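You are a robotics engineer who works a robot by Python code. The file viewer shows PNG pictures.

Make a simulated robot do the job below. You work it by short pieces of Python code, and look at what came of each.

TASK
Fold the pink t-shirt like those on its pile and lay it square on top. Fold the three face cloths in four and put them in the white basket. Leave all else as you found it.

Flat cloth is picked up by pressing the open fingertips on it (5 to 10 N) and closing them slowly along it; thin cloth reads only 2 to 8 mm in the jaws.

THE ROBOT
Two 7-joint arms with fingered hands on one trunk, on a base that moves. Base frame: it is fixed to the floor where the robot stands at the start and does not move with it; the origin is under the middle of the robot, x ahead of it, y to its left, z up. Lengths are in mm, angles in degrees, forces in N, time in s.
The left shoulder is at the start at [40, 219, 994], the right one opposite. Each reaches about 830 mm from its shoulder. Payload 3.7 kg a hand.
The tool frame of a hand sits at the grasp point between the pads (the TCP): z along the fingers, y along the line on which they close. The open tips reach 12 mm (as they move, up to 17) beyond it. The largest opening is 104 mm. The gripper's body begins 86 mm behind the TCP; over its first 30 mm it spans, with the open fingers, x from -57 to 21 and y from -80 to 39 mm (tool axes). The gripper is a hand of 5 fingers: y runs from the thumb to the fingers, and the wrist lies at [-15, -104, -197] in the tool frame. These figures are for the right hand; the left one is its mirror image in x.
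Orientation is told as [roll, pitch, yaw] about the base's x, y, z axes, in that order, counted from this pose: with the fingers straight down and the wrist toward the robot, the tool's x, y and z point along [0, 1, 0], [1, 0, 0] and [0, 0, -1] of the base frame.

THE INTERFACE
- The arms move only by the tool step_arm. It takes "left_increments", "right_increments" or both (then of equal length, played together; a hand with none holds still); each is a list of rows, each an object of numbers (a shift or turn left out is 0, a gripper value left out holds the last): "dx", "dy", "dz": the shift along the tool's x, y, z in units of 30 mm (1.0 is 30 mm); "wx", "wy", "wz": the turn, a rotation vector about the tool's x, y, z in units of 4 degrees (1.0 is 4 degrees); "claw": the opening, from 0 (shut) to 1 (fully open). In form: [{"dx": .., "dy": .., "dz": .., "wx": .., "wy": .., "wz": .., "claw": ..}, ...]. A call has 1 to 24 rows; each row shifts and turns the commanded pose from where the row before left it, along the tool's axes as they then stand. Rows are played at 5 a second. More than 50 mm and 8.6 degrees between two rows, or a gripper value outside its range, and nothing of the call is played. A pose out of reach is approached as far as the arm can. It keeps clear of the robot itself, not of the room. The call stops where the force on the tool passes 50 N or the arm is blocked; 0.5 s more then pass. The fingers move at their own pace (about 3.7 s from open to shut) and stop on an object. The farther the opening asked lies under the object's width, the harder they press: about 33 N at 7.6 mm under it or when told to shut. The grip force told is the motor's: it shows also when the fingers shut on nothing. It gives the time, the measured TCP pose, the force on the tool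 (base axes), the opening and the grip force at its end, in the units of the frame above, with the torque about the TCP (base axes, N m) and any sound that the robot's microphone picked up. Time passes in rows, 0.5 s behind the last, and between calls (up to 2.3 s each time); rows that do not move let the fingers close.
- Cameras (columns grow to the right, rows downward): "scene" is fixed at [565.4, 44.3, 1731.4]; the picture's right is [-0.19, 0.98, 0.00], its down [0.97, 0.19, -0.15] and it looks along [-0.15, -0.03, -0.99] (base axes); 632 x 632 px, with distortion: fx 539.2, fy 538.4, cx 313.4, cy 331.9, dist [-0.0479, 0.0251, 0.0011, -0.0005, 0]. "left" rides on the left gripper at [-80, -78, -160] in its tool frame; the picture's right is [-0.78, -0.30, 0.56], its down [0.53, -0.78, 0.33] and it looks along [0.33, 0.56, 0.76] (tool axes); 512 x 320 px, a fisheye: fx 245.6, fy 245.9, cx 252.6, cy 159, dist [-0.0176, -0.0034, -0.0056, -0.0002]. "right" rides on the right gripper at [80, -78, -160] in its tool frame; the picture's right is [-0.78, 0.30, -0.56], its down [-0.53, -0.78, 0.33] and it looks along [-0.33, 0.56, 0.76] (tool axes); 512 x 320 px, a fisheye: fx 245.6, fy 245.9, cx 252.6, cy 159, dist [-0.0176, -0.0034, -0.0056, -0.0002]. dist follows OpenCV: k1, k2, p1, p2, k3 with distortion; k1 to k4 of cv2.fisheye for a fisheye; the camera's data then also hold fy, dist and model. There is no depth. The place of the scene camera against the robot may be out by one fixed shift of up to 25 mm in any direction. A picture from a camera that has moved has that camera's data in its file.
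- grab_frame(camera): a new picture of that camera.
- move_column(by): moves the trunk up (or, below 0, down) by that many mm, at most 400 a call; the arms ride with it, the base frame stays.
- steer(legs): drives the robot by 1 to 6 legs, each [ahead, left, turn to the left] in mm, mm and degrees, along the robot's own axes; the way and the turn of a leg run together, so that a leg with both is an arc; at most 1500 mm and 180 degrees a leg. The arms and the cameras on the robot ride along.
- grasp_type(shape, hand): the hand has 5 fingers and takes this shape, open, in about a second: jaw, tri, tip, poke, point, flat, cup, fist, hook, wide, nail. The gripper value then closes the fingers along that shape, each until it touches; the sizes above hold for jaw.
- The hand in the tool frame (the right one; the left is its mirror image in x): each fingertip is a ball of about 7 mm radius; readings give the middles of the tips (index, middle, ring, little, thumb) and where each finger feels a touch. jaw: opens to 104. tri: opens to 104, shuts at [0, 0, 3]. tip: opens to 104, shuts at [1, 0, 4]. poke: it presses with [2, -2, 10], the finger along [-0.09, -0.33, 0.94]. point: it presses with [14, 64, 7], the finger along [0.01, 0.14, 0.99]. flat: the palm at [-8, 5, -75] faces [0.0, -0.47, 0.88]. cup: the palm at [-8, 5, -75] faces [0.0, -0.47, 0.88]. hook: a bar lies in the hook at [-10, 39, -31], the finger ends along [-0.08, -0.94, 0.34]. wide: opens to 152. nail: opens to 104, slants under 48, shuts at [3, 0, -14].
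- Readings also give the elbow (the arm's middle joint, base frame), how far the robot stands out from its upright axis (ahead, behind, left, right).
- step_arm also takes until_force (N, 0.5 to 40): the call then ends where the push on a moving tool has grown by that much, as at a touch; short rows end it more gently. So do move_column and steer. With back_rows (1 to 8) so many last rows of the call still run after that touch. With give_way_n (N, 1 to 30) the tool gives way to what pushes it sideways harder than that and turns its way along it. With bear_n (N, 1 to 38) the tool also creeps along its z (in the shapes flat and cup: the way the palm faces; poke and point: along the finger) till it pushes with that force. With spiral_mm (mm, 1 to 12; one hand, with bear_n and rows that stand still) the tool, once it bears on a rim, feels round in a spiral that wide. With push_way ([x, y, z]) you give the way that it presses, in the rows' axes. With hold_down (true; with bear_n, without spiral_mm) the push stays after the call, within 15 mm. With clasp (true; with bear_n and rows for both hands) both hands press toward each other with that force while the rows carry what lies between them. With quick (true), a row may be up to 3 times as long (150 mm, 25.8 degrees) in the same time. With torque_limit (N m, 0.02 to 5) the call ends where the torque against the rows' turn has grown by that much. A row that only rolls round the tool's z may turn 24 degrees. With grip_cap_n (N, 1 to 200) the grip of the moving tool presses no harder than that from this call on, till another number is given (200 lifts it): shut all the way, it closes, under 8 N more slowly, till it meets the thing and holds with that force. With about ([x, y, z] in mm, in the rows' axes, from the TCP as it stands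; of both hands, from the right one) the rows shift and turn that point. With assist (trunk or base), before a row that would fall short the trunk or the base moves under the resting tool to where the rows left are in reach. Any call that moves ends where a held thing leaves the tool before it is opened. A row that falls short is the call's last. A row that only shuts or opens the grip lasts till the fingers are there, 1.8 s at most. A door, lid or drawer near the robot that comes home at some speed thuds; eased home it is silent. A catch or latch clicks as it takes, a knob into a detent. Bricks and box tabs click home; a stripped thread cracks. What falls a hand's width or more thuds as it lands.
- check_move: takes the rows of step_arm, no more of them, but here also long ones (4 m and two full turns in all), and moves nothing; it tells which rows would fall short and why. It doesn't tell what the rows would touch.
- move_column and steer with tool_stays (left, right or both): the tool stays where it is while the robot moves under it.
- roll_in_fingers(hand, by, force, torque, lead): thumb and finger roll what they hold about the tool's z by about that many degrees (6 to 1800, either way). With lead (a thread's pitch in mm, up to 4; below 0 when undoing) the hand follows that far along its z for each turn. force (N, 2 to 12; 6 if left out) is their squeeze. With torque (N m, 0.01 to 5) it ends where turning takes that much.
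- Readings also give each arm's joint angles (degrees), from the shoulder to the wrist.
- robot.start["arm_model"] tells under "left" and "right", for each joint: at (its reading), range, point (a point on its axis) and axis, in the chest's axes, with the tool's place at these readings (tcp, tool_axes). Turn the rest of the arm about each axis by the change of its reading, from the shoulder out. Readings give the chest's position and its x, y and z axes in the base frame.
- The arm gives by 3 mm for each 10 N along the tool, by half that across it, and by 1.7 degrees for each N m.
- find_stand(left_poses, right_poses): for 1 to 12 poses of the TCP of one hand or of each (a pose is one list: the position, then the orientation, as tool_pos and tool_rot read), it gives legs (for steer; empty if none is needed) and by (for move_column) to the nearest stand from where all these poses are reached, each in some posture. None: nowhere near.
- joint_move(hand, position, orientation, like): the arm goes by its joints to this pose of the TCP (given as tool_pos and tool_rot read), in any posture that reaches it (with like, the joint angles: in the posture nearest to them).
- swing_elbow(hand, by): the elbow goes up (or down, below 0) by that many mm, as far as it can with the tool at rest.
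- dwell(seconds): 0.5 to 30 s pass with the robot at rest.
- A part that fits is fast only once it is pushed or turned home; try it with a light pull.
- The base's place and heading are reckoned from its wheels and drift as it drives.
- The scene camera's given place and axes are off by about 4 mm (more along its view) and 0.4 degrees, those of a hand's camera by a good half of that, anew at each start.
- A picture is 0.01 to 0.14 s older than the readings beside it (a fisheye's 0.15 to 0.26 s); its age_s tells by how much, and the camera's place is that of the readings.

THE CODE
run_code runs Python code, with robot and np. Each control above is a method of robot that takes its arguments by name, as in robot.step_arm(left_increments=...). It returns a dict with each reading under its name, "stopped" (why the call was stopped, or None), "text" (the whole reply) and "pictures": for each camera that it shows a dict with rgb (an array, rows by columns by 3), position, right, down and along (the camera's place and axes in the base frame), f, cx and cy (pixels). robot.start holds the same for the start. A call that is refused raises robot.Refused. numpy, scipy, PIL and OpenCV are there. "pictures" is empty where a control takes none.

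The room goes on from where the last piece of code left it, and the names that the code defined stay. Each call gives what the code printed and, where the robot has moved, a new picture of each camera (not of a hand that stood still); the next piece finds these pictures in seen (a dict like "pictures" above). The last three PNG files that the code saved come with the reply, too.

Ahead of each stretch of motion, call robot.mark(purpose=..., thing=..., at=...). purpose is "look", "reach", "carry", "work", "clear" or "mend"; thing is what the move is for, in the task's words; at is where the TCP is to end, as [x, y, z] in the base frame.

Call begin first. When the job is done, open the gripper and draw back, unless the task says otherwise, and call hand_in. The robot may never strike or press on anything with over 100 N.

Request:
begin()

```text
The code runs in /workdir/runs/start0.
time_s: 0.0
left_tool_pos: [411.3, 362.1, 999.2]
left_tool_rot: [0.0, 0.0, 0.5]
left_ft_force: [0.0, 0.0, 0.0]
left_wrist_torque: [0.0, 0.0, 0.0]
left_grip_width: 103.6
left_gripper_force: 0.0
left_shape: jaw
left_fingertips: [[-5.9, 58.4, 3.3], [11.1, 58.9, 3.8], [28.3, 60.2, 0.3], [43.1, 56.8, -18.9], [-0.1, -59.0, 1.7]]
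left_joint angles: [-0.9, 111.0, 27.5, 113.1, 100.6, -72.7, 33.4]
left_elbow: [60.0, 511.9, 1115.9]
right_tool_pos: [386.7, -341.8, 990.9]
right_tool_rot: [0.2, 0.4, 0.0]
right_ft_force: [0.0, 0.0, 0.0]
right_wrist_torque: [0.0, 0.0, 0.0]
right_grip_width: 103.7
right_gripper_force: 0.1
right_shape: jaw
right_fingertips: [[5.8, 57.7, 3.7], [-11.1, 59.7, 4.0], [-28.6, 59.3, 0.2], [-42.5, 57.1, -19.0], [0.2, -58.9, 2.4]]
right_joint angles: [106.0, 79.3, -65.0, 119.7, -90.8, 95.9, -140.3]
right_elbow: [111.0, -527.1, 1023.0]
trunk travel left (down, up): [-231.0, 240.0]
robot x, y, heading: [0.9, -0.3, 0.1]
stands out: [490.0, 430.0, 590.0, 600.0]
chest position: [-0.1, 0.0, 993.6]
chest axes: [[1.0, 0.0, 0.0001], [0.0, 1.0, 0.0], [-0.0001, 0.0, 1.0]]
at 0 s; pictures: scene, right, left
```

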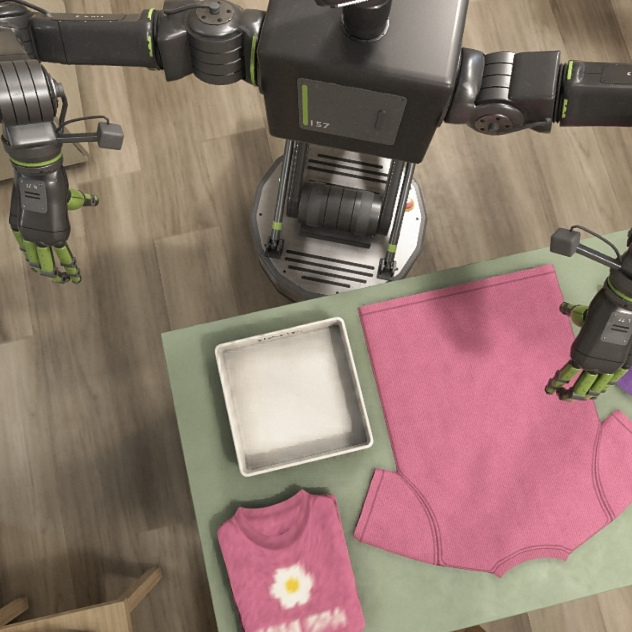

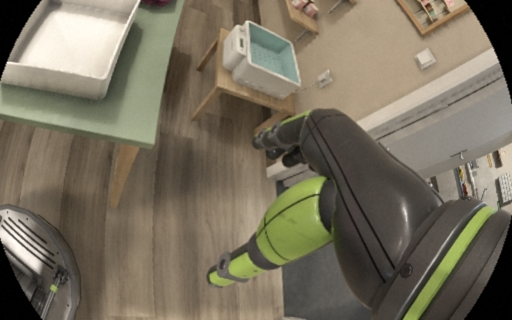

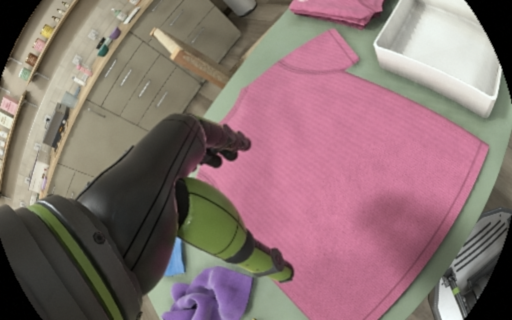

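```python
from PIL import Image
import cv2, json
print(robot.start.keys())
P=robot.start['pictures']
for k,v in P.items():
    print(k,{a:(b if a!='rgb' else b.shape) for a,b in v.items()})
def save(img,name,s=2):
    im=Image.fromarray(img)
    im=im.resize((int(im.width*s),int(im.height*s)),Image.LANCZOS)
    im.save(name)
save(P['scene']['rgb'],'scene.png',2)
save(P['left']['rgb'],'left.png',3)
save(P['right']['rgb'],'right.png',3)
print(robot.start['arm_model'])
print([m for m in dir(robot) if not m.startswith('_')])
```

```text
dict_keys(['stopped', 'text', 'time_s', 'left_tool_pos', 'left_tool_rot', 'left_ft_force', 'left_wrist_torque', 'left_grip_width', 'left_gripper_force', 'left_shape', 'left_fingertips', 'left_joint angles', 'left_elbow', 'right_tool_pos', 'right_tool_rot', 'right_ft_force', 'right_wrist_torque', 'right_grip_width', 'right_gripper_force', 'right_shape', 'right_fingertips', 'right_joint angles', 'right_elbow', 'trunk travel left (down, up)', 'robot x, y, heading', 'stands out', 'chest position', 'chest axes', 'pictures', 'arm_model'])
scene {'position': array([ 565.4,   44.3, 1731.4]), 'right': array([-0.1913,  0.9815,  0.    ]), 'down': array([ 0.9701,  0.1891, -0.1522]), 'along': array([-0.1494, -0.0291, -0.9883]), 'f': 539.2, 'cx': 313.4, 'cy': 331.9, 'fy': 538.4, 'dist': array([-0.0479,  0.0251,  0.0011, -0.0005,  0.    ]), 'model': 'radial', 'age_s': 0.026, 'rgb': (632, 632, 3)}
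right {'position': array([ 310.1, -262.7, 1152. ]), 'right': array([ 0.2993, -0.7787,  0.5513]), 'down': array([-0.7792, -0.5329, -0.3298]), 'along': array([ 0.5506, -0.3309, -0.7664]), 'f': 245.6, 'cx': 252.6, 'cy': 159.0, 'fy': 245.9, 'dist': array([-0.0176, -0.0034, -0.0056, -0.0002]), 'model': 'fisheye', 'age_s': 0.234, 'rgb': (320, 512, 3)}
left {'position': array([ 334.4,  280.9, 1159.2]), 'right': array([-0.2894, -0.7791, -0.5562]), 'down': array([-0.7821,  0.5274, -0.3318]), 'along': array([ 0.5519,  0.339 , -0.762 ]), 'f': 245.6, 'cx': 252.6, 'cy': 159.0, 'fy': 245.9, 'dist': array([-0.0176, -0.0034, -0.0056, -0.0002]), 'model': 'fisheye', 'age_s': 0.223, 'rgb': (320, 512, 3)}
{'left': {'at': [-0.91, 110.98, 27.47, 113.07, 100.61, -72.75, 33.39], 'range': [[-66.0, 170.0], [-23.0, 147.0], [-147.0, 147.0], [2.0, 144.0], [-164.0, 164.0], [-115.0, 115.0], [-172.0, 172.0]], 'point': [[40.1, 150.6, 0.6], [40.1, 219.1, 0.6], [40.6, 308.0, 34.7], [59.8, 512.0, 122.5], [143.8, 479.3, 155.1], [307.1, 376.3, 203.4], [340.2, 376.5, 159.5]], 'axis': [[0.0, -1.0, 0.0], [0.9999, 0.0, -0.016], [-0.0057, -0.9337, -0.358], [0.4479, 0.3177, -0.8357], [-0.8203, 0.5178, -0.2429], [-0.4319, -0.8392, -0.3303], [-0.6013, -0.005, 0.799]], 'slides': [False, False, False, False, False, False, False], 'tcp': [411.6, 362.1, 6.1], 'tool_axes': [[-0.0093, 1.0, -0.0007], [1.0, 0.0093, -0.0007], [-0.0007, -0.0007, -1.0]]}, 'right': {'at': [106.05, 79.3, -64.97, 119.71, -90.76, 95.89, -140.3], 'range': [[-66.0, 170.0], [-23.0, 147.0], [-147.0, 147.0], [2.0, 144.0], [-164.0, 164.0], [-115.0, 115.0], [-172.0, 172.0]], 'point': [[40.1, -150.6, 0.6], [40.1, -219.2, 0.6], [57.1, -312.7, 5.5], [111.5, -527.5, 29.9], [173.7, -483.6, 88.0], [283.9, -357.5, 195.8], [316.7, -357.4, 151.7]], 'axis': [[0.0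, -1.0, 0.0], [0.2764, 0.0, -0.9611], [0.1784, -0.9826, 0.0513], [-0.65, -0.0786, 0.7559], [0.5532, 0.6331, 0.5415], [-0.5124, 0.7711, -0.378], [0.5966, 0.003, -0.8025]], 'slides': [False, False, False, False, False, False, False], 'tcp': [387.0, -341.8, -2.1], 'tool_axes': [[0.0003, 1.0, 0.0039], [1.0, -0.0002, -0.0065], [-0.0065, 0.0039, -1.0]]}}
['Refused', 'start']
at 0 s; pictures: scene.png, left.png, right.png
```

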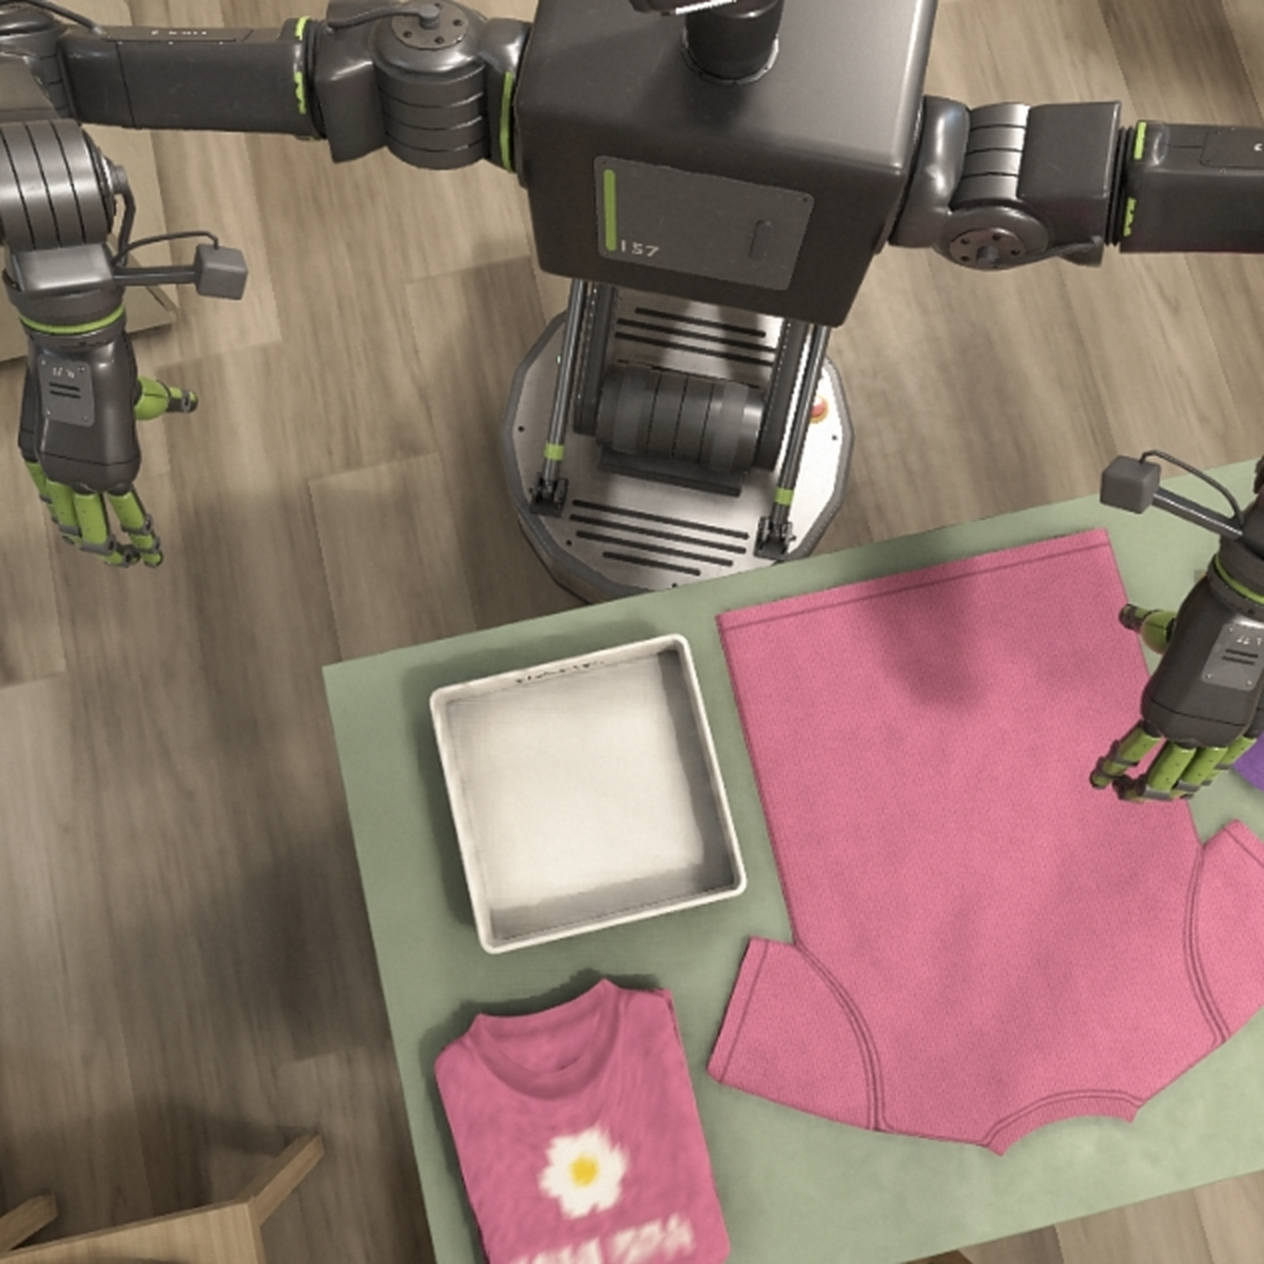

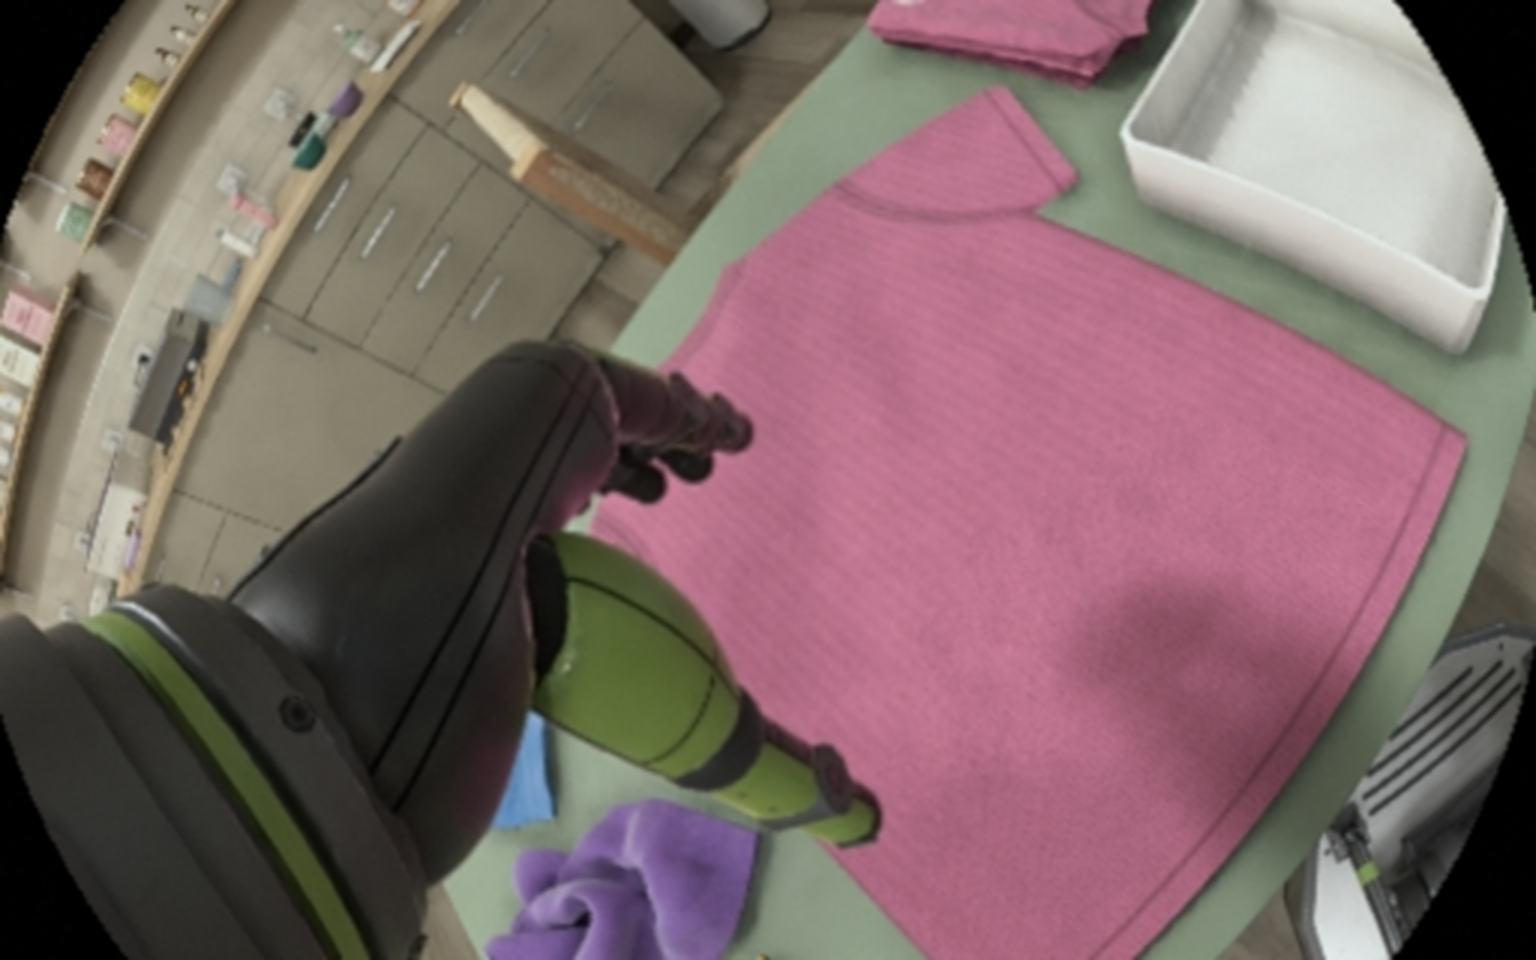

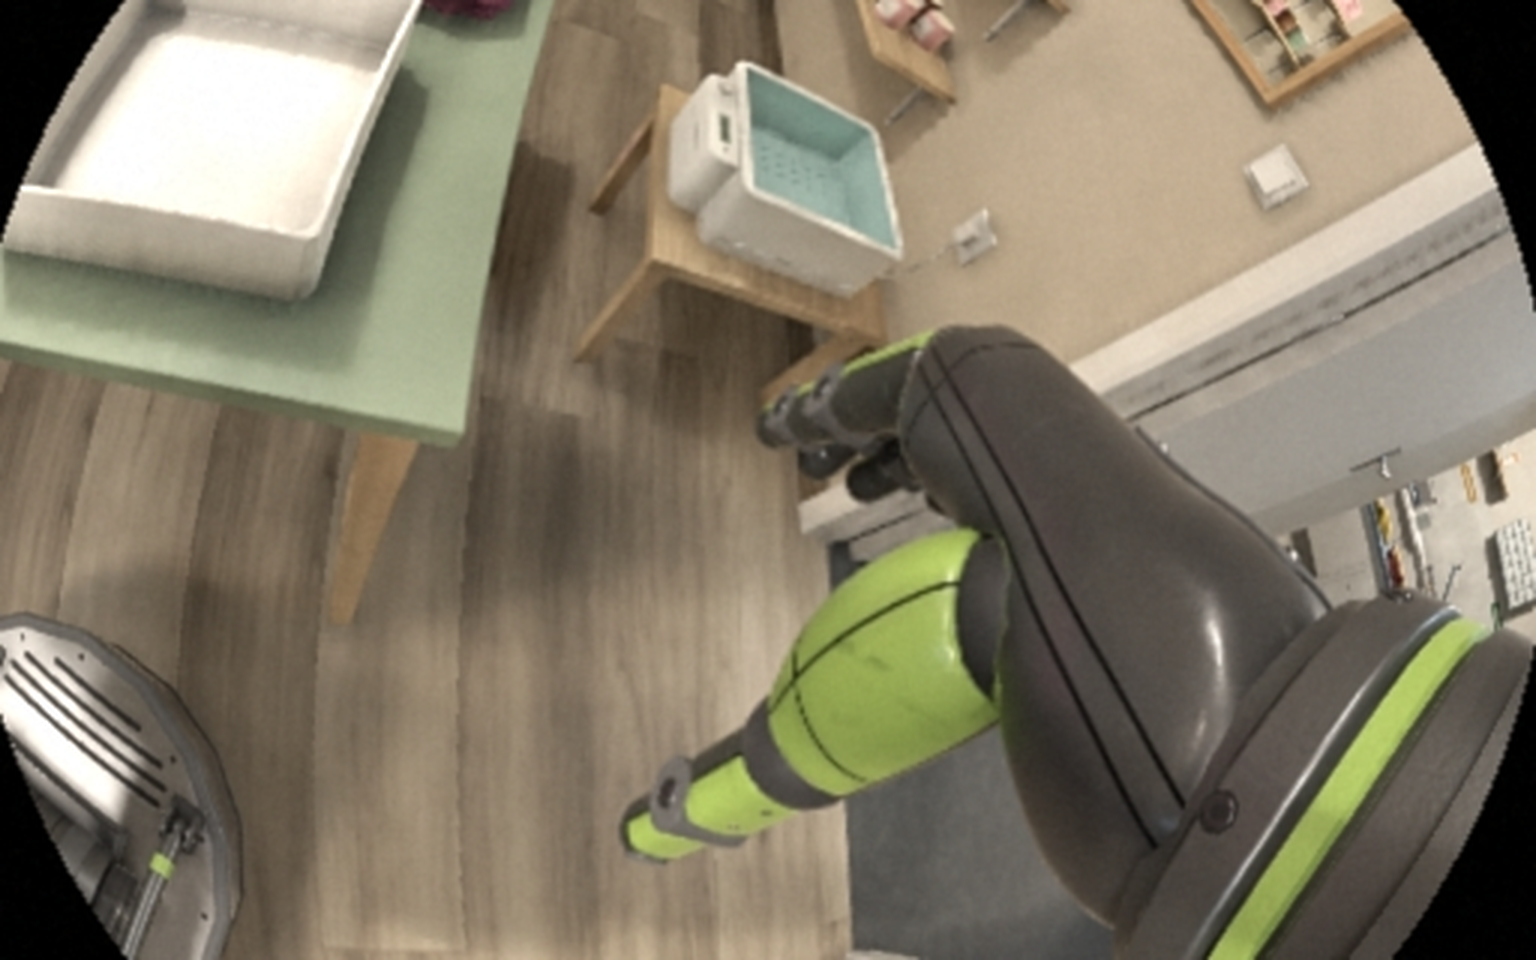

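```python
from scipy.spatial.transform import Rotation as Rot
def ray(c,u,v):
    K=np.array([[c['f'],0,c['cx']],[0,c['fy'],c['cy']],[0,0,1.]])
    p=np.array([[[u,v]]],float)
    if c['model']=='fisheye':
        xd=(u-c['cx'])/c['f']; yd=(v-c['cy'])/c['fy']
        td=np.hypot(xd,yd); k=c['dist']; t=td
        for i in range(30):
            t=td/(1+k[0]*t**2+k[1]*t**4+k[2]*t**6+k[3]*t**8)
        s=np.sin(t)/max(td,1e-9)
        d=np.array([xd*s,yd*s,np.cos(t)])
    else:
        q=cv2.undistortPoints(p,K,np.array(c['dist']))[0,0]
        d=np.array([q[0],q[1],1.]); d/=np.linalg.norm(d)
    return d[0]*c['right']+d[1]*c['down']+d[2]*c['along']
def proj(c,X):
    X=np.asarray(X,float); D=X-c['position']
    x=D@c['right'];y=D@c['down'];z=D@c['along']
    k=c['dist']
    if c['model']=='fisheye':
        r=np.hypot(x,y); t=np.arctan2(r,z)
        td=t*(1+k[0]*t**2+k[1]*t**4+k[2]*t**6+k[3]*t**8)
        td=np.where(t>1.45,10,td)
        s=td/np.maximum(r,1e-9)
        return np.stack([c['cx']+c['f']*x*s,c['cy']+c['fy']*y*s],-1)
    a=x/z;b=y/z;r2=a*a+b*b
    f=1+k[0]*r2+k[1]*r2**2+k[4]*r2**3
    ad=a*f+2*k[2]*a*b+k[3]*(r2+2*a*a); bd=b*f+k[2]*(r2+2*b*b)+2*k[3]*a*b
    return np.stack([c['cx']+c['f']*ad,c['cy']+c['fy']*bd],-1)
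def onz(c,u,v,z):
    d=ray(c,u,v); return c['position']+d*(z-c['position'][2])/d[2]
def tri(obs):
    A=np.zeros((3,3));b=np.zeros(3);L=[]
    for c,u,v in obs:
        d=ray(c,u,v);M=np.eye(3)-np.outer(d,d);A+=M;b+=M@c['position'];L.append((M,c['position']))
    X=np.linalg.solve(A,b)
    return X.round(1),[round(float(np.linalg.norm(M@(X-p))),1) for M,p in L]
S0,L0,R0=P['scene'],P['left'],P['right']
def s2(u,v,s=2): return ((u+.5)/s-.5,(v+.5)/s-.5)
print('hem R',tri([(S0,*s2(718,616)),(L0,*s2(1466,437,3))]))
print('sleeve a',tri([(S0,*s2(752,938)),(L0,*s2(1078,180,3))]))
print('sleeve b',tri([(S0,*s2(708,1076)),(L0,*s2(1002,86,3))]))
print('armpit',tri([(S0,*s2(795,943)),(L0,*s2(1036,212,3))]))
print('table corner',tri([(S0,*s2(324,667)),(R0,*s2(464,432,3))]))
print('basket rim near right',tri([(S0,*s2(434,692)),(R0,*s2(320,232,3))]))
print('basket rim near left',tri([(S0,*s2(683,637)),(L0,*s2(1484,294,3))]))
print('basket rim far left',tri([(S0,*s2(744,888)),(L0,*s2(1124,131,3))]))
```

```text
hem R (array([372.5,  87.3, 816.9]), [2.1, 2.1])
sleeve a (array([634.1, 165. , 813.6]), [2.1, 2.1])
sleeve b (array([750. , 149.4, 812.1]), [2.1, 2.1])
armpit (array([631.1, 200.6, 814.5]), [1.9, 1.9])
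table corner (array([ 479.2, -247. ,  799.4]), [3.5, 3.5])
basket rim near right (array([ 489.4, -134.7,  862.6]), [4.6, 4.6])
basket rim near left (array([406.4,  59.8, 872.9]), [1.6, 1.6])
basket rim far left (array([593.3, 144.3, 872.7]), [2.0, 2.0])
at 0 s; pictures: none, as the robot has not moved
```

```python
from PIL import ImageDraw
# table frame: a along near edge (to the left), b away from robot
ZT=810
p1=onz(S0,*s2(324,667),ZT); p2=onz(S0,*s2(1260,461),ZT); p3=onz(S0,*s2(437,1262),ZT)
print(p1,p2,p3,np.degrees(np.arctan2(*(p2-p1)[[1,0]])),np.degrees(np.arctan2(*(p3-p1)[[1,0]])))
p4=onz(S0,*s2(1262,1170),ZT);p5=onz(S0,*s2(885,1262),ZT);print(p4,p5,np.degrees(np.arctan2(*(p4-p5)[[1,0]])))
def ortho(c,z,xr,yr,s=1.0,name=None,grid=100,ang=0,org=(0,0)):
    # image: up = +x', left = +y'
    xs=np.arange(xr[1],xr[0],-1/s); ys=np.arange(yr[1],yr[0],-1/s)
    Yg,Xg=np.meshgrid(ys,xs)
    ca,sa=np.cos(np.radians(ang)),np.sin(np.radians(ang))
    W=np.stack([org[0]+ca*Xg-sa*Yg,org[1]+sa*Xg+ca*Yg,np.full_like(Xg,z)],-1)
    uv=proj(c,W).astype(np.float32)
    im=cv2.remap(c['rgb'],uv[...,0],uv[...,1],cv2.INTER_CUBIC)
    im=Image.fromarray(im); d=ImageDraw.Draw(im,'RGBA')
    if grid:
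        for x in range(int(np.ceil(xr[0]/grid))*grid,int(xr[1])+1,grid):
            r=(xr[1]-x)*s; d.line([(0,r),(im.width,r)],fill=(0,0,255,70)); d.text((2,r),str(x),fill=(255,255,0,255))
        for y in range(int(np.ceil(yr[0]/grid))*grid,int(yr[1])+1,grid):
            r=(yr[1]-y)*s; d.line([(r,0),(r,im.height)],fill=(0,0,255,70)); d.text((r+2,2),str(y),fill=(255,255,0,255))
    if name: im.save(name)
    return im
ortho(S0,ZT,(0,1100),(-350,1100),0.9,'o1.png')
ortho(L0,ZT,(0,1100),(-350,1100),0.9,'o2.png')
```

```text
[ 478.66503017 -240.4892855   810.        ] [133.01371785 543.81787428 810.        ] [933.94174123 -39.86210983 810.        ] 113.78352476414102 23.78168904716728
[738.6950157  609.16793793 810.        ] [865.38754329 314.69497977 810.        ] 113.27905977317953
at 0 s; pictures: o1.png, o2.png
```

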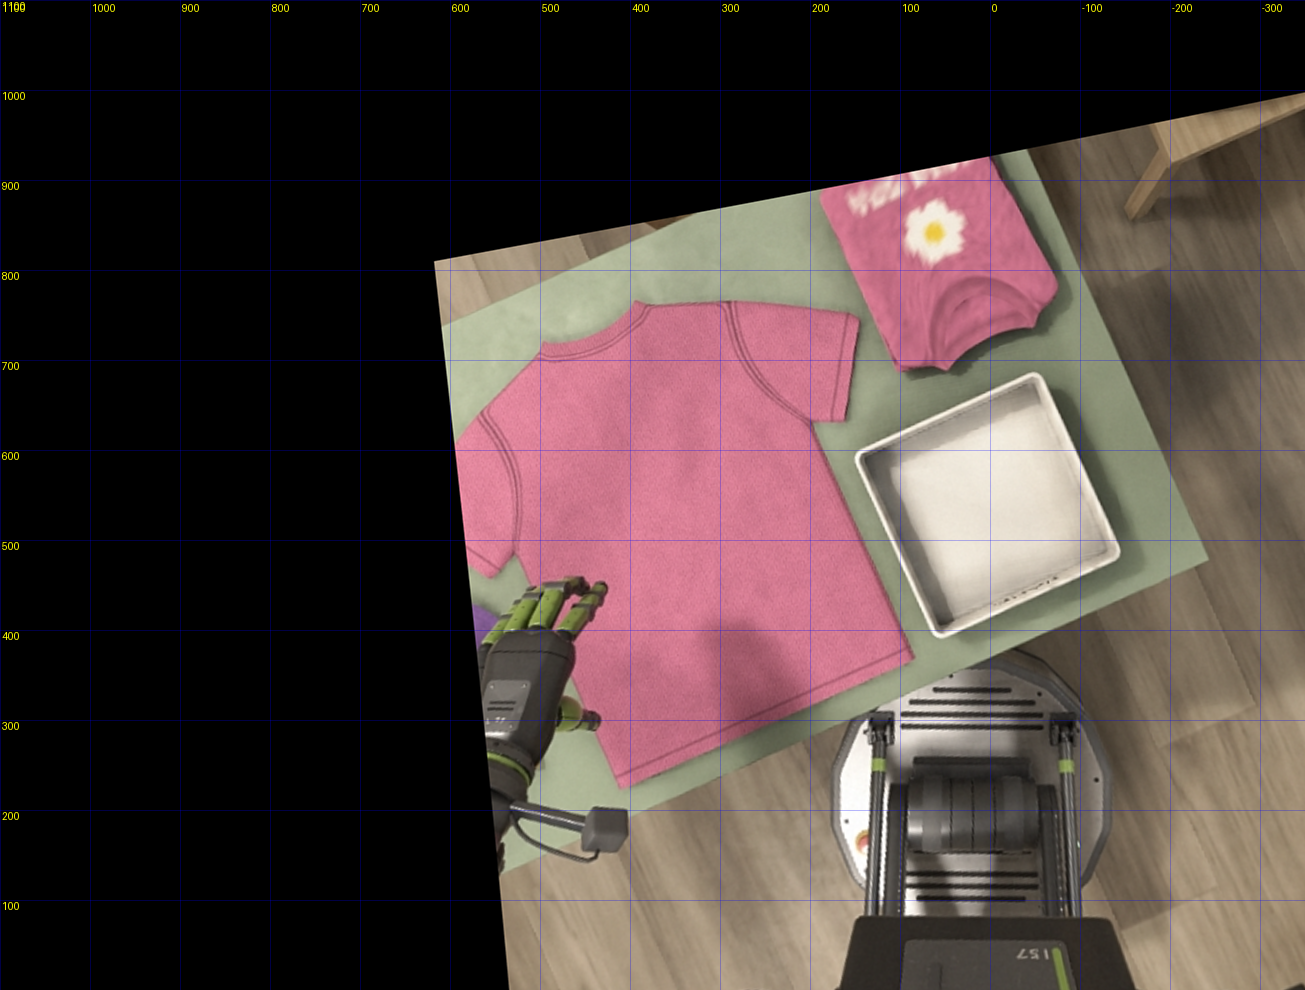

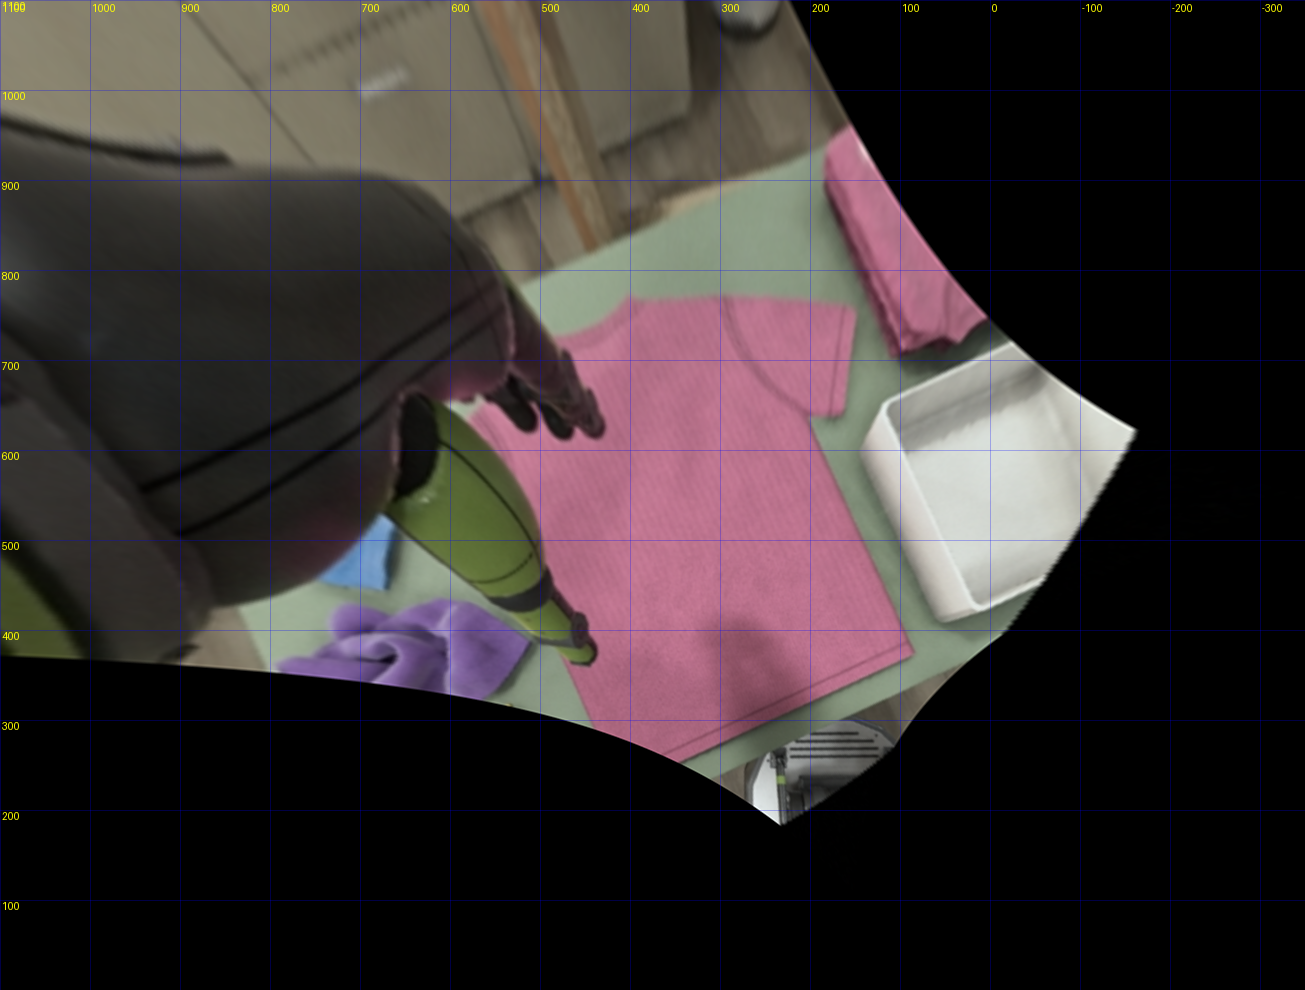

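```python
TA=23.7; TO=np.array([478.7,-240.5])
ortho(S0,812,(-50,650),(-50,1150),1.2,'o1.png',grid=50,ang=TA,org=TO)
ortho(L0,812,(-50,650),(-50,1150),1.2,'o2.png',grid=50,ang=TA,org=TO)
Image.fromarray(L0['rgb'][0:60,270:420]).resize((1500,600),Image.LANCZOS).save('c.png')
```

```text
at 0 s; pictures: o1.png, o2.png, c.png
```

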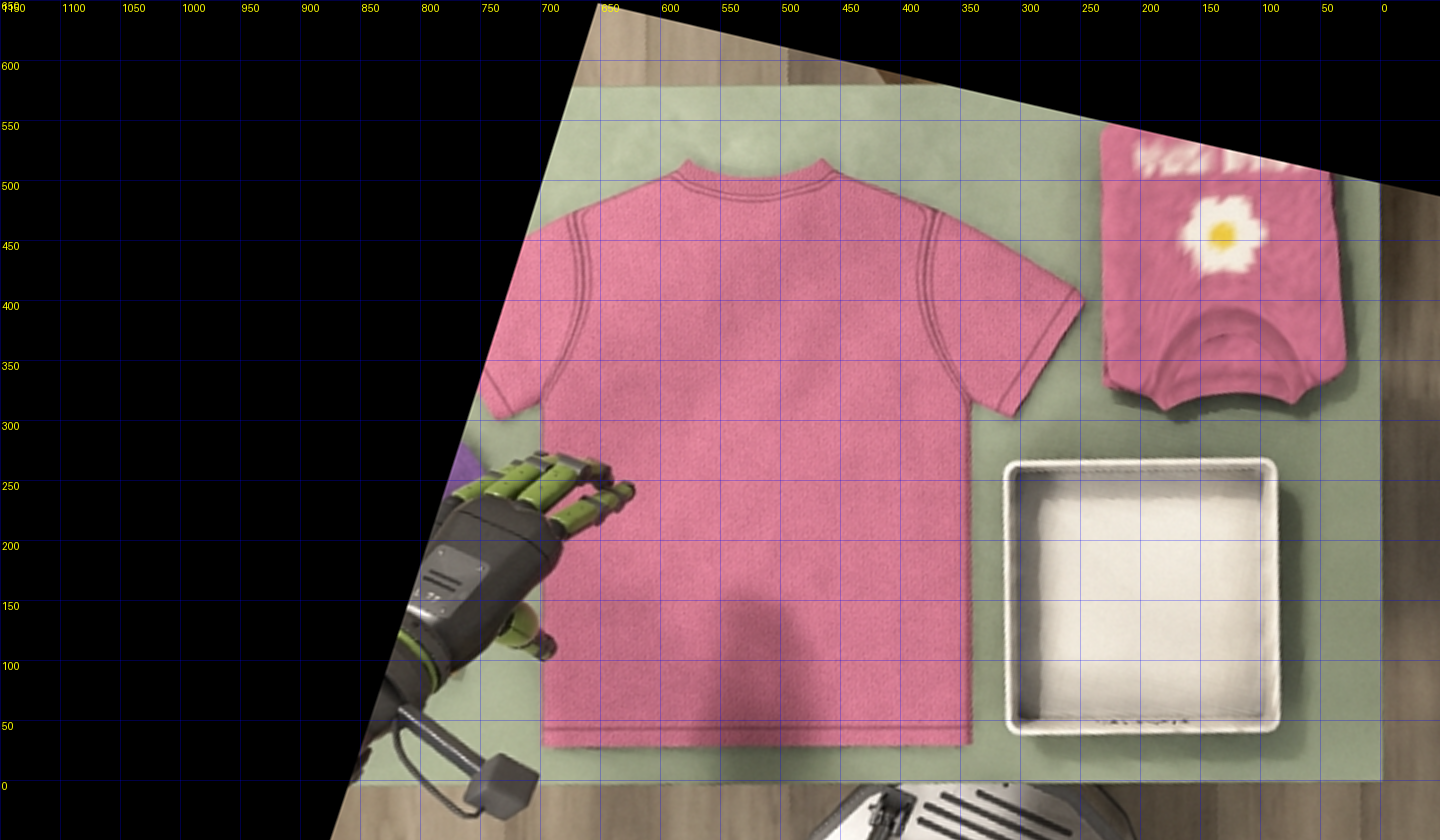

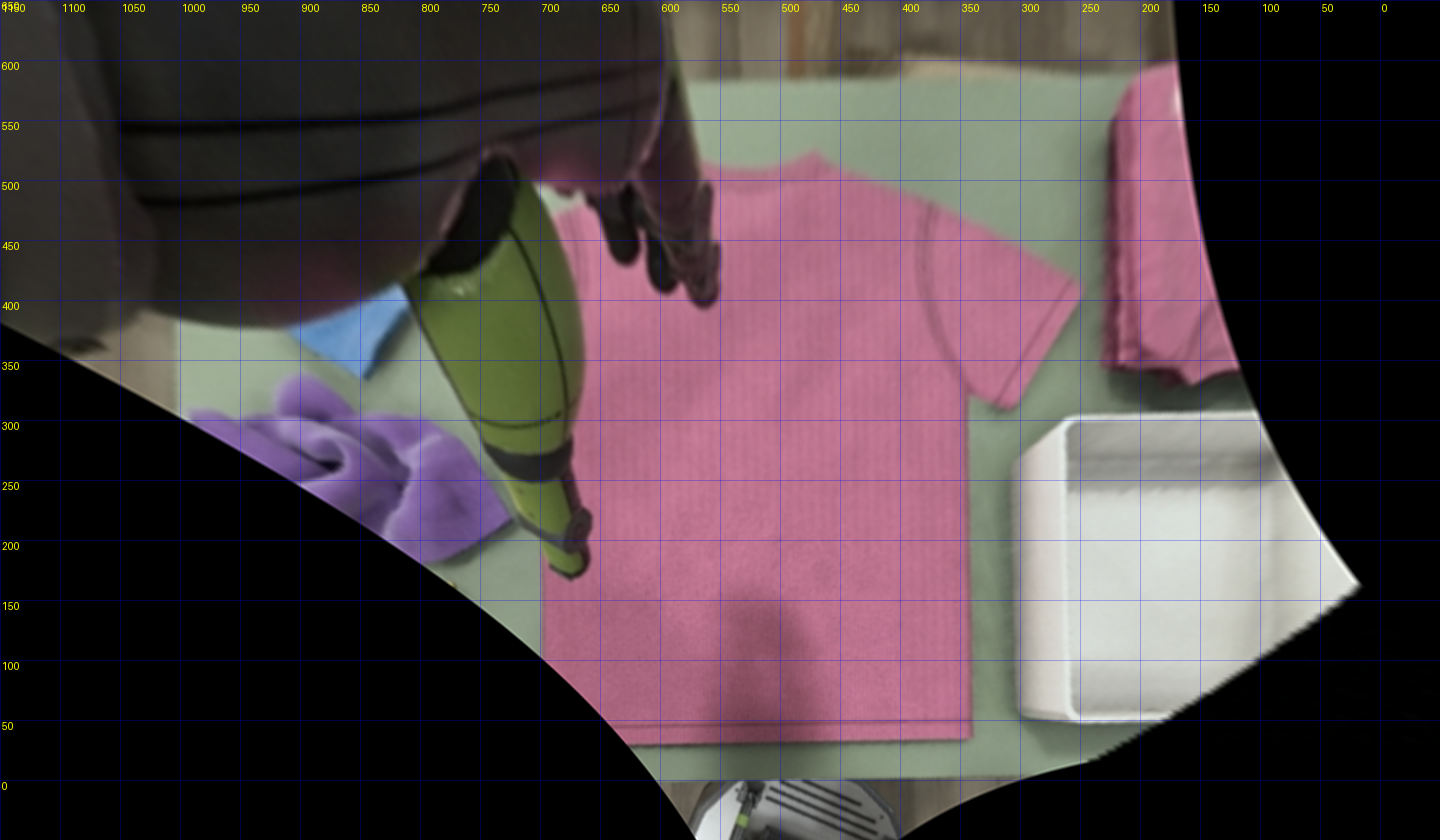

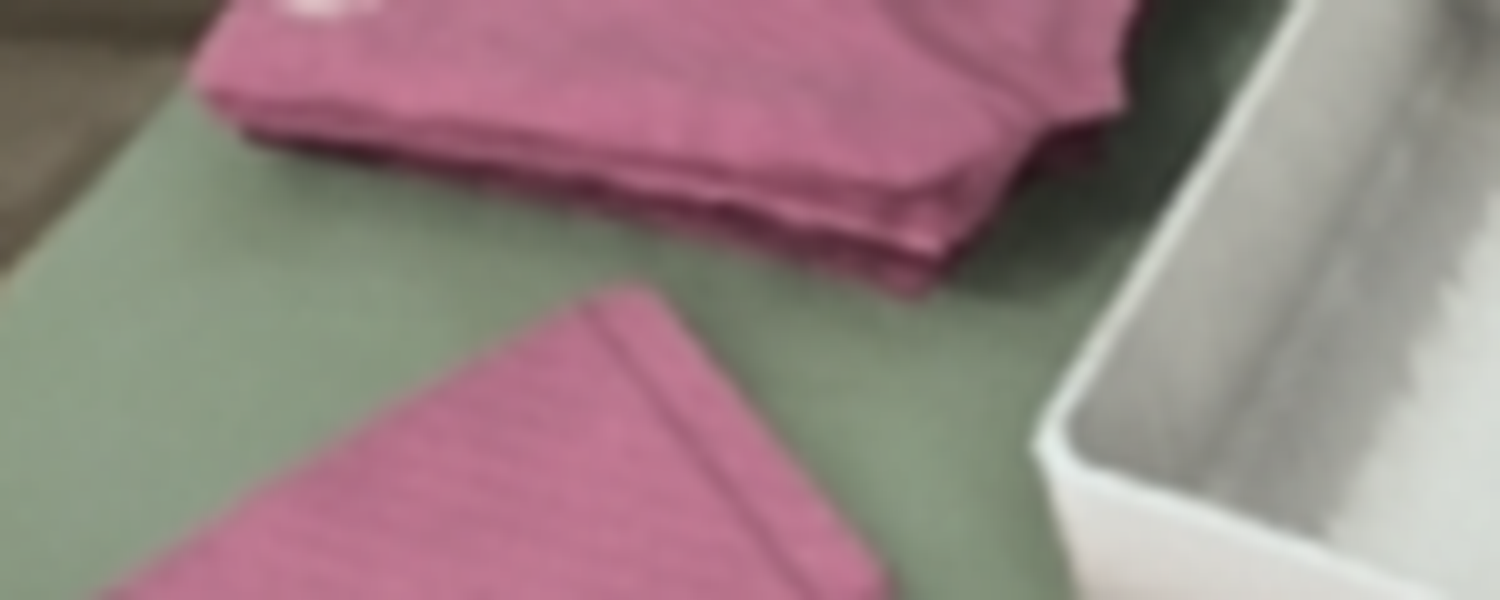

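```python
from scipy.optimize import least_squares
AM=robot.start['arm_model']
RB=np.array([[0,1,0],[1,0,0],[0,0,-1.]]).T
def rpy2R(r): return Rot.from_euler('xyz',r,degrees=True).as_matrix()@RB
def R2rpy(R): return Rot.from_matrix(R@RB.T).as_euler('xyz',degrees=True)
def fk(h,q):
    m=AM[h]; R=np.eye(3); t=np.zeros(3); pts=[]
    for i in range(7):
        p=np.array(m['point'][i]); ax=np.array(m['axis'][i]); ax=ax/np.linalg.norm(ax)
        pts.append(R@p+t)
        Ri=Rot.from_rotvec(ax*np.radians(q[i]-m['at'][i])).as_matrix()
        t=R@(p-Ri@p)+t; R=R@Ri
    return R@np.array(m['tcp'])+t, R@np.array(m['tool_axes']).T, np.array(pts)
def ik(h,p,R,q0=None,w=0.02):
    m=AM[h]; rg=np.array(m['range']); q0=np.array(m['at']) if q0 is None else np.array(q0)
    q0=np.clip(q0,rg[:,0]+3.1,rg[:,1]-3.1)
    def f(q):
        a,B,_=fk(h,q)
        return np.r_[a-p,200*Rot.from_matrix(B@R.T).as_rotvec(),w*(q-q0)]
    s=least_squares(f,q0,bounds=(rg[:,0]+3,rg[:,1]-3),max_nfev=60)
    return s.x,np.linalg.norm(s.fun[:6])
RT=Rot.from_euler('z',TA,degrees=True).as_matrix()
def T2W(p): p=np.asarray(p,float); return RT@p+np.r_[TO,0]
def W2T(p): p=np.asarray(p,float); return RT.T@(p-np.r_[TO,0])
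print(W2T([0,0,0]))
for h in ['left','right']:
    _,_,pts=fk(h,AM[h]['at']); print(np.linalg.norm(pts[3]-pts[1]),np.linalg.norm(pts[5]-pts[3]))
def test(stand,H,seqs):
    for h,seq in seqs.items():
        q=None
        for p,r in seq:
            pc=np.array(p,float)-np.array([stand[0],stand[1],H])
            q,e=ik(h,pc,rpy2R(r),q)
            el=fk(h,q)[2][3]+np.array([stand[0],stand[1],H])
            print(h,p,r,'err %.1f'%e,q.round(0),'elbow',el.round(0))
test((-230,520),1100,{'right':[([385,265,815],[0,0,30]),([385,425,970],[0,0,30]),([385,585,825],[0,0,30]),([45,685,815],[0,0,70]),([45,545,815],[0,0,70]),([480,440,820],[0,0,40]),([60,440,820],[0,0,40])],
 'left':[([45,355,815],[0,0,-70]),([45,495,815],[0,0,-70]),([385,775,815],[0,0,-30]),([385,455,815],[0,0,-30]),([480,600,820],[0,0,-40]),([60,600,820],[0,0,-40])]})
```

```text
[-341.65924315  412.62925438    0.        ]
317.8649241423155 293.45628294517735
317.81337290932237 293.50395227321894
right [385, 265, 815] [0, 0, 30] err 15.6 [  97.   45. -119.   80.  -90.   30. -169.] elbow [  46.   89. 1121.]
right [385, 425, 970] [0, 0, 30] err 0.0 [ 111.   28. -112.   78.  -81.   47. -160.] elbow [  82.  168. 1197.]
right [385, 585, 825] [0, 0, 30] err 0.0 [  96.    2. -118.   62.  -96.   37. -140.] elbow [ 127.  306. 1122.]
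right [45, 685, 815] [0, 0, 70] err 0.0 [  92.   -1. -109.  115. -131.   50. -117.] elbow [ 127.  323. 1103.]
right [45, 545, 815] [0, 0, 70] err 0.0 [  94.   26. -116.  135. -138.   46. -121.] elbow [ 103.  179. 1115.]
right [480, 440, 820] [0, 0, 40] err 41.6 [  90.   16. -112.   54.  -90.   31. -169.] elbow [ 120.  232. 1094.]
right [60, 440, 820] [0, 0, 40] err 27.3 [  84.   47. -106.  141. -137.   62. -116.] elbow [  37.   80. 1070.]
left [45, 355, 815] [0, 0, -70] err 186.7 [-63. 144.  44. 138. 161.  11. -60.] elbow [  53.  914. 1208.]
left [45, 495, 815] [0, 0, -70] err 80.9 [-63. 144.  34. 139. 161.  15. -67.] elbow [  52.  917. 1205.]
left [385, 775, 815] [0, 0, -30] err 28.0 [-63. 144.  26.  84. 143. -11. -24.] elbow [  52.  919. 1203.]
left [385, 455, 815] [0, 0, -30] err 195.9 [-63. 144.  40. 106. 161.   7. -38.] elbow [  52.  915. 1207.]
left [480, 600, 820] [0, 0, -40] err 156.1 [-63. 144.  40.  92.  92.  -8.  22.] elbow [  52.  915. 1207.]
left [60, 600, 820] [0, 0, -40] err 30.3 [-63. 144.  38. 141.  32. -37.  91.] elbow [  52.  915. 1206.]
at 0 s; pictures: none, as the robot has not moved
```

```python
QN=np.array([65,45,-80,100,90,-50,40.])
def ik2(h,p,R,q0=None):
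    m=AM[h]; rg=np.array(m['range']); q0=QN if q0 is None else np.array(q0)
    q0=np.clip(q0,rg[:,0]+3.1,rg[:,1]-3.1)
    def f(q):
        a,B,_=fk(h,q)
        return np.r_[a-p,200*Rot.from_matrix(B@R.T).as_rotvec(),0.01*(q-QN)]
    s=least_squares(f,q0,bounds=(rg[:,0]+3,rg[:,1]-3),max_nfev=200,x_scale=10.)
    return s.x,np.linalg.norm(s.fun[:6])
def test(stand,H,seqs,yaw=0):
    Rz=Rot.from_euler('z',yaw,degrees=True).as_matrix(); o=np.array([stand[0],stand[1],H])
    for h,seq in seqs.items():
        for p,r in seq:
            pc=Rz.T@(np.array(p,float)-o)
            q,e=ik2(h,pc,Rz.T@rpy2R(r))
            el=Rz@fk(h,q)[2][3]+o
            print(h[0],p,r,'err %.1f'%e,q.round(0),'elbow',el.round(0))
seqs={'right':[([385,265,815],[0,0,30]),([385,425,970],[0,0,30]),([385,585,825],[0,0,30]),([45,685,815],[0,0,70]),([45,545,815],[0,0,70]),([480,440,820],[0,0,40]),([60,440,820],[0,0,40])],
 'left':[([45,355,815],[0,0,-70]),([45,495,815],[0,0,-70]),([385,775,815],[0,0,-30]),([385,455,815],[0,0,-30]),([480,600,820],[0,0,-40]),([60,600,820],[0,0,-40])]}
for st,H in [((-230,520),1100),((-230,520),1200)]:
    print(st,H);test(st,H,seqs)
```

```text
(-230, 520) 1100
r [385, 265, 815] [0, 0, 30] err 0.0 [ 74.  47. -81.  74.  82. -48.  -4.] elbow [  34.   83. 1041.]
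r [385, 425, 970] [0, 0, 30] err 0.0 [ 93.  30. -82.  78.  79. -65.  20.] elbow [  94.  159. 1117.]
r [385, 585, 825] [0, 0, 30] err 0.0 [ 82.   6. -92.  62.  64. -52.  34.] elbow [ 124.  289. 1055.]
r [45, 685, 815] [0, 0, 70] err 0.0 [ 72.   3. -93. 115.  46. -66.  46.] elbow [ 112.  302. 1001.]
r [45, 545, 815] [0, 0, 70] err 0.0 [ 67.  31. -90. 135.  47. -65.  37.] elbow [ 70. 153. 992.]
r [480, 440, 820] [0, 0, 40] err 0.0 [ 80.   3. -76.  19.  93. -52. -32.] elbow [ 124.  303. 1050.]
r [60, 440, 820] [0, 0, 40] err 27.2 [ 104.   40. -128.  141.   38.  -50.   81.] elbow [  59.  109. 1150.]
l [45, 355, 815] [0, 0, -70] err 0.0 [ 72.   3. -93. 115.  46. -66.  46.] elbow [ 112.  738. 1001.]
l [45, 495, 815] [0, 0, -70] err 0.0 [ 67.  31. -90. 135.  47. -65.  37.] elbow [ 70. 887. 992.]
l [385, 775, 815] [0, 0, -30] err 0.0 [ 74.  47. -81.  75.  82. -48.  -4.] elbow [  34.  957. 1041.]
l [385, 455, 815] [0, 0, -30] err 0.0 [ 81.   6. -92.  61.  63. -51.  34.] elbow [ 124.  750. 1050.]
l [480, 600, 820] [0, 0, -40] err 0.0 [ 80.   3. -76.  19.  93. -52. -32.] elbow [ 124.  738. 1049.]
l [60, 600, 820] [0, 0, -40] err 27.4 [ 57.  48. -77. 141.  44. -75.  49.] elbow [  2. 962. 979.]
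(-230, 520) 1200
r [385, 265, 815] [0, 0, 30] err 0.0 [ 65.  42. -83.  65.  83. -37. -10.] elbow [  38.  105. 1098.]
r [385, 425, 970] [0, 0, 30] err 0.0 [ 83.  31. -86.  79.  71. -55.  22.] elbow [  91.  156. 1170.]
r [385, 585, 825] [0, 0, 30] err 0.0 [ 72.   2. -95.  51.  60. -41.  33.] elbow [ 112.  311. 1103.]
r [45, 685, 815] [0, 0, 70] err 0.0 [ 58.   5. -99. 106.  33. -59.  40.] elbow [  77.  294. 1029.]
r [45, 545, 815] [0, 0, 70] err 0.0 [ 53.  32. -95. 125.  33. -56.  30.] elbow [  32.  149. 1031.]
r [480, 440, 820] [0, 0, 40] err 13.9 [ 71.  -2. -74.   8.  97. -41. -44.] elbow [ 112.  332. 1105.]
r [60, 440, 820] [0, 0, 40] err 0.0 [ 42.  50. -87. 137.  15. -64.  53.] elbow [ -44.   70. 1038.]
l [45, 355, 815] [0, 0, -70] err 0.0 [ 58.   5. -99. 106.  33. -59.  40.] elbow [  77.  746. 1029.]
l [45, 495, 815] [0, 0, -70] err 0.0 [ 53.  32. -95. 125.  33. -56.  30.] elbow [  32.  891. 1031.]
l [385, 775, 815] [0, 0, -30] err 0.0 [ 65.  42. -83.  65.  83. -37. -10.] elbow [  38.  936. 1098.]
l [385, 455, 815] [0, 0, -30] err 0.0 [ 71.   1. -95.  50.  60. -40.  32.] elbow [ 110.  726. 1098.]
l [480, 600, 820] [0, 0, -40] err 13.8 [ 71.  -2. -71.   8.  93. -41. -44.] elbow [ 112.  708. 1105.]
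l [60, 600, 820] [0, 0, -40] err 0.0 [ 42.  50. -87. 137.  15. -64.  53.] elbow [ -44.  970. 1038.]
at 0 s; pictures: none, as the robot has not moved
```

```python
LAST=dict(robot.start)
def show(r,keys=('tool_pos','tool_rot','ft_force','grip_width','gripper_force','joint angles')):
    global LAST
    LAST.update({k:v for k,v in r.items() if k!='pictures'})
    print('t',r.get('time_s'),'stopped:',r.get('stopped'))
    for h in ['left','right']:
        if h+'_tool_pos' in r:
            Rt=RT.T@rpy2R(r[h+'_tool_rot'])
            print(' ',h,'T',W2T(r[h+'_tool_pos']).round(1),R2rpy(Rt).round(1),'F',(RT.T@np.array(r[h+'_ft_force'])).round(1),'w',r[h+'_grip_width'],'g',r[h+'_gripper_force'],'q',np.round(r[h+'_joint angles']))
    if 'robot x, y, heading' in r:
        x,y,th=r['robot x, y, heading']; print('  base T',W2T([x,y,0])[:2].round(1),round(th-TA,1),'H',r['chest position'][2])
def leg_to(a,b,hd=0):
    x,y,th=LAST['robot x, y, heading']
    d=T2W([a,b,0])[:2]-np.array([x,y]); t=np.radians(th)
    d=np.array([[np.cos(t),np.sin(t)],[-np.sin(t),np.cos(t)]])@d
    dth=np.radians(TA+hd-th)
    if abs(dth)>1e-3:
        V=np.array([[np.sin(dth),-(1-np.cos(dth))],[1-np.cos(dth),np.sin(dth)]])/dth
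        d=np.linalg.solve(V,d)
    return [float(d[0]),float(d[1]),float(np.degrees(dth))]
def mark(purpose,thing,pT): robot.mark(purpose=purpose,thing=thing,at=[float(v) for v in T2W(pT).round(0)])
lg=leg_to(-245,520); print(lg)
mark('reach','pink t-shirt',[358,288,830])
r=robot.steer(legs=[lg]); show(r); print(r['text'])
def grab(c):
    r=robot.grab_frame(camera=c); return r['pictures'][c]
L1=grab('left');R1=grab('right')
r=robot.move_column(by=170); show(r)
L2=grab('left');R2=grab('right');S2=grab('scene')
def oT(c,name,z=812,ar=(-50,650),br=(-50,1100),s=1.2,grid=50): return ortho(c,z,ar,br,s,name,grid=grid,ang=TA,org=TO)
save(L1['rgb'],'left.png',3); oT(L1,'o1.png'); oT(L2,'o2.png')
```

```text
[72.35126928922908, 126.2377953507621, 23.599999999999998]
t 2.1 stopped: None
  left T [171.7 882.1 999. ] [-0.1  0.  -0.3] F [-0.2 -0.  -0.1] w 103.6 g 0.1 q [ -1. 111.  28. 113. 101. -73.  33.]
  right T [136.8 179.1 991.1] [ 0.2  0.4 -0.8] F [-0.1  0.1  0. ] w 103.7 g 0.1 q [ 106.   79.  -65.  120.  -91.   96. -140.]
  base T [-242.2  525.1] -0.8 H 993.7
time_s: 2.1
left_tool_pos: [281.4, 636.2, 999.0]
left_tool_rot: [-0.1, 0.0, 23.4]
left_ft_force: [-0.2, -0.1, -0.1]
left_wrist_torque: [0.02, -0.03, 0.01]
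left_grip_width: 103.6
left_gripper_force: 0.1
left_shape: jaw
left_fingertips: [[-5.9, 58.4, 3.3], [11.1, 58.9, 3.8], [28.3, 60.2, 0.3], [43.1, 56.8, -18.9], [-0.1, -59.0, 1.7]]
left_joint angles: [-1.0, 111.0, 27.5, 113.0, 100.6, -72.7, 33.4]
left_elbow: [-101.3, 637.1, 1115.9]
right_tool_pos: [532.0, -21.5, 991.1]
right_tool_rot: [0.2, 0.4, 22.9]
right_ft_force: [-0.1, 0.1, 0.0]
right_wrist_torque: [-0.02, -0.01, -0.01]
right_grip_width: 103.7
right_gripper_force: 0.1
right_shape: jaw
right_fingertips: [[5.8, 57.7, 3.7], [-11.1, 59.7, 4.0], [-28.6, 59.3, 0.2], [-42.5, 57.1, -19.0], [0.2, -58.9, 2.4]]
right_joint angles: [106.0, 79.3, -65.0, 119.7, -90.8, 95.9, -140.2]
right_elbow: [351.2, -300.0, 1024.0]
trunk travel left (down, up): [-231.0, 240.0]
robot x, y, heading: [45.9, 143.0, 22.9]
stands out: [490.0, 430.0, 590.0, 600.0]
chest position: [42.7, 142.5, 993.7]
chest axes: [[0.9214, 0.3886, -0.0001], [-0.3886, 0.9214, -0.0005], [-0.0001, 0.0005, 1.0]]
t 4.7 stopped: None
  left T [ 172.5  881.7 1168.4] [-0.1  0.1 -0.3] F [-0.2 -0.   0.1] w 103.6 g 0.1 q [ -1. 111.  27. 113. 101. -73.  33.]
  right T [ 137.6  178.8 1160.2] [ 0.2  0.4 -0.9] F [ 0.2  0.1 -0.2] w 103.7 g 0.0 q [ 106.   79.  -65.  120.  -91.   96. -140.]
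  base T [-242.1  525.2] -0.8 H 1163.1
at 5 s; pictures: scene, right, left, left.png, o1.png, o2.png
```

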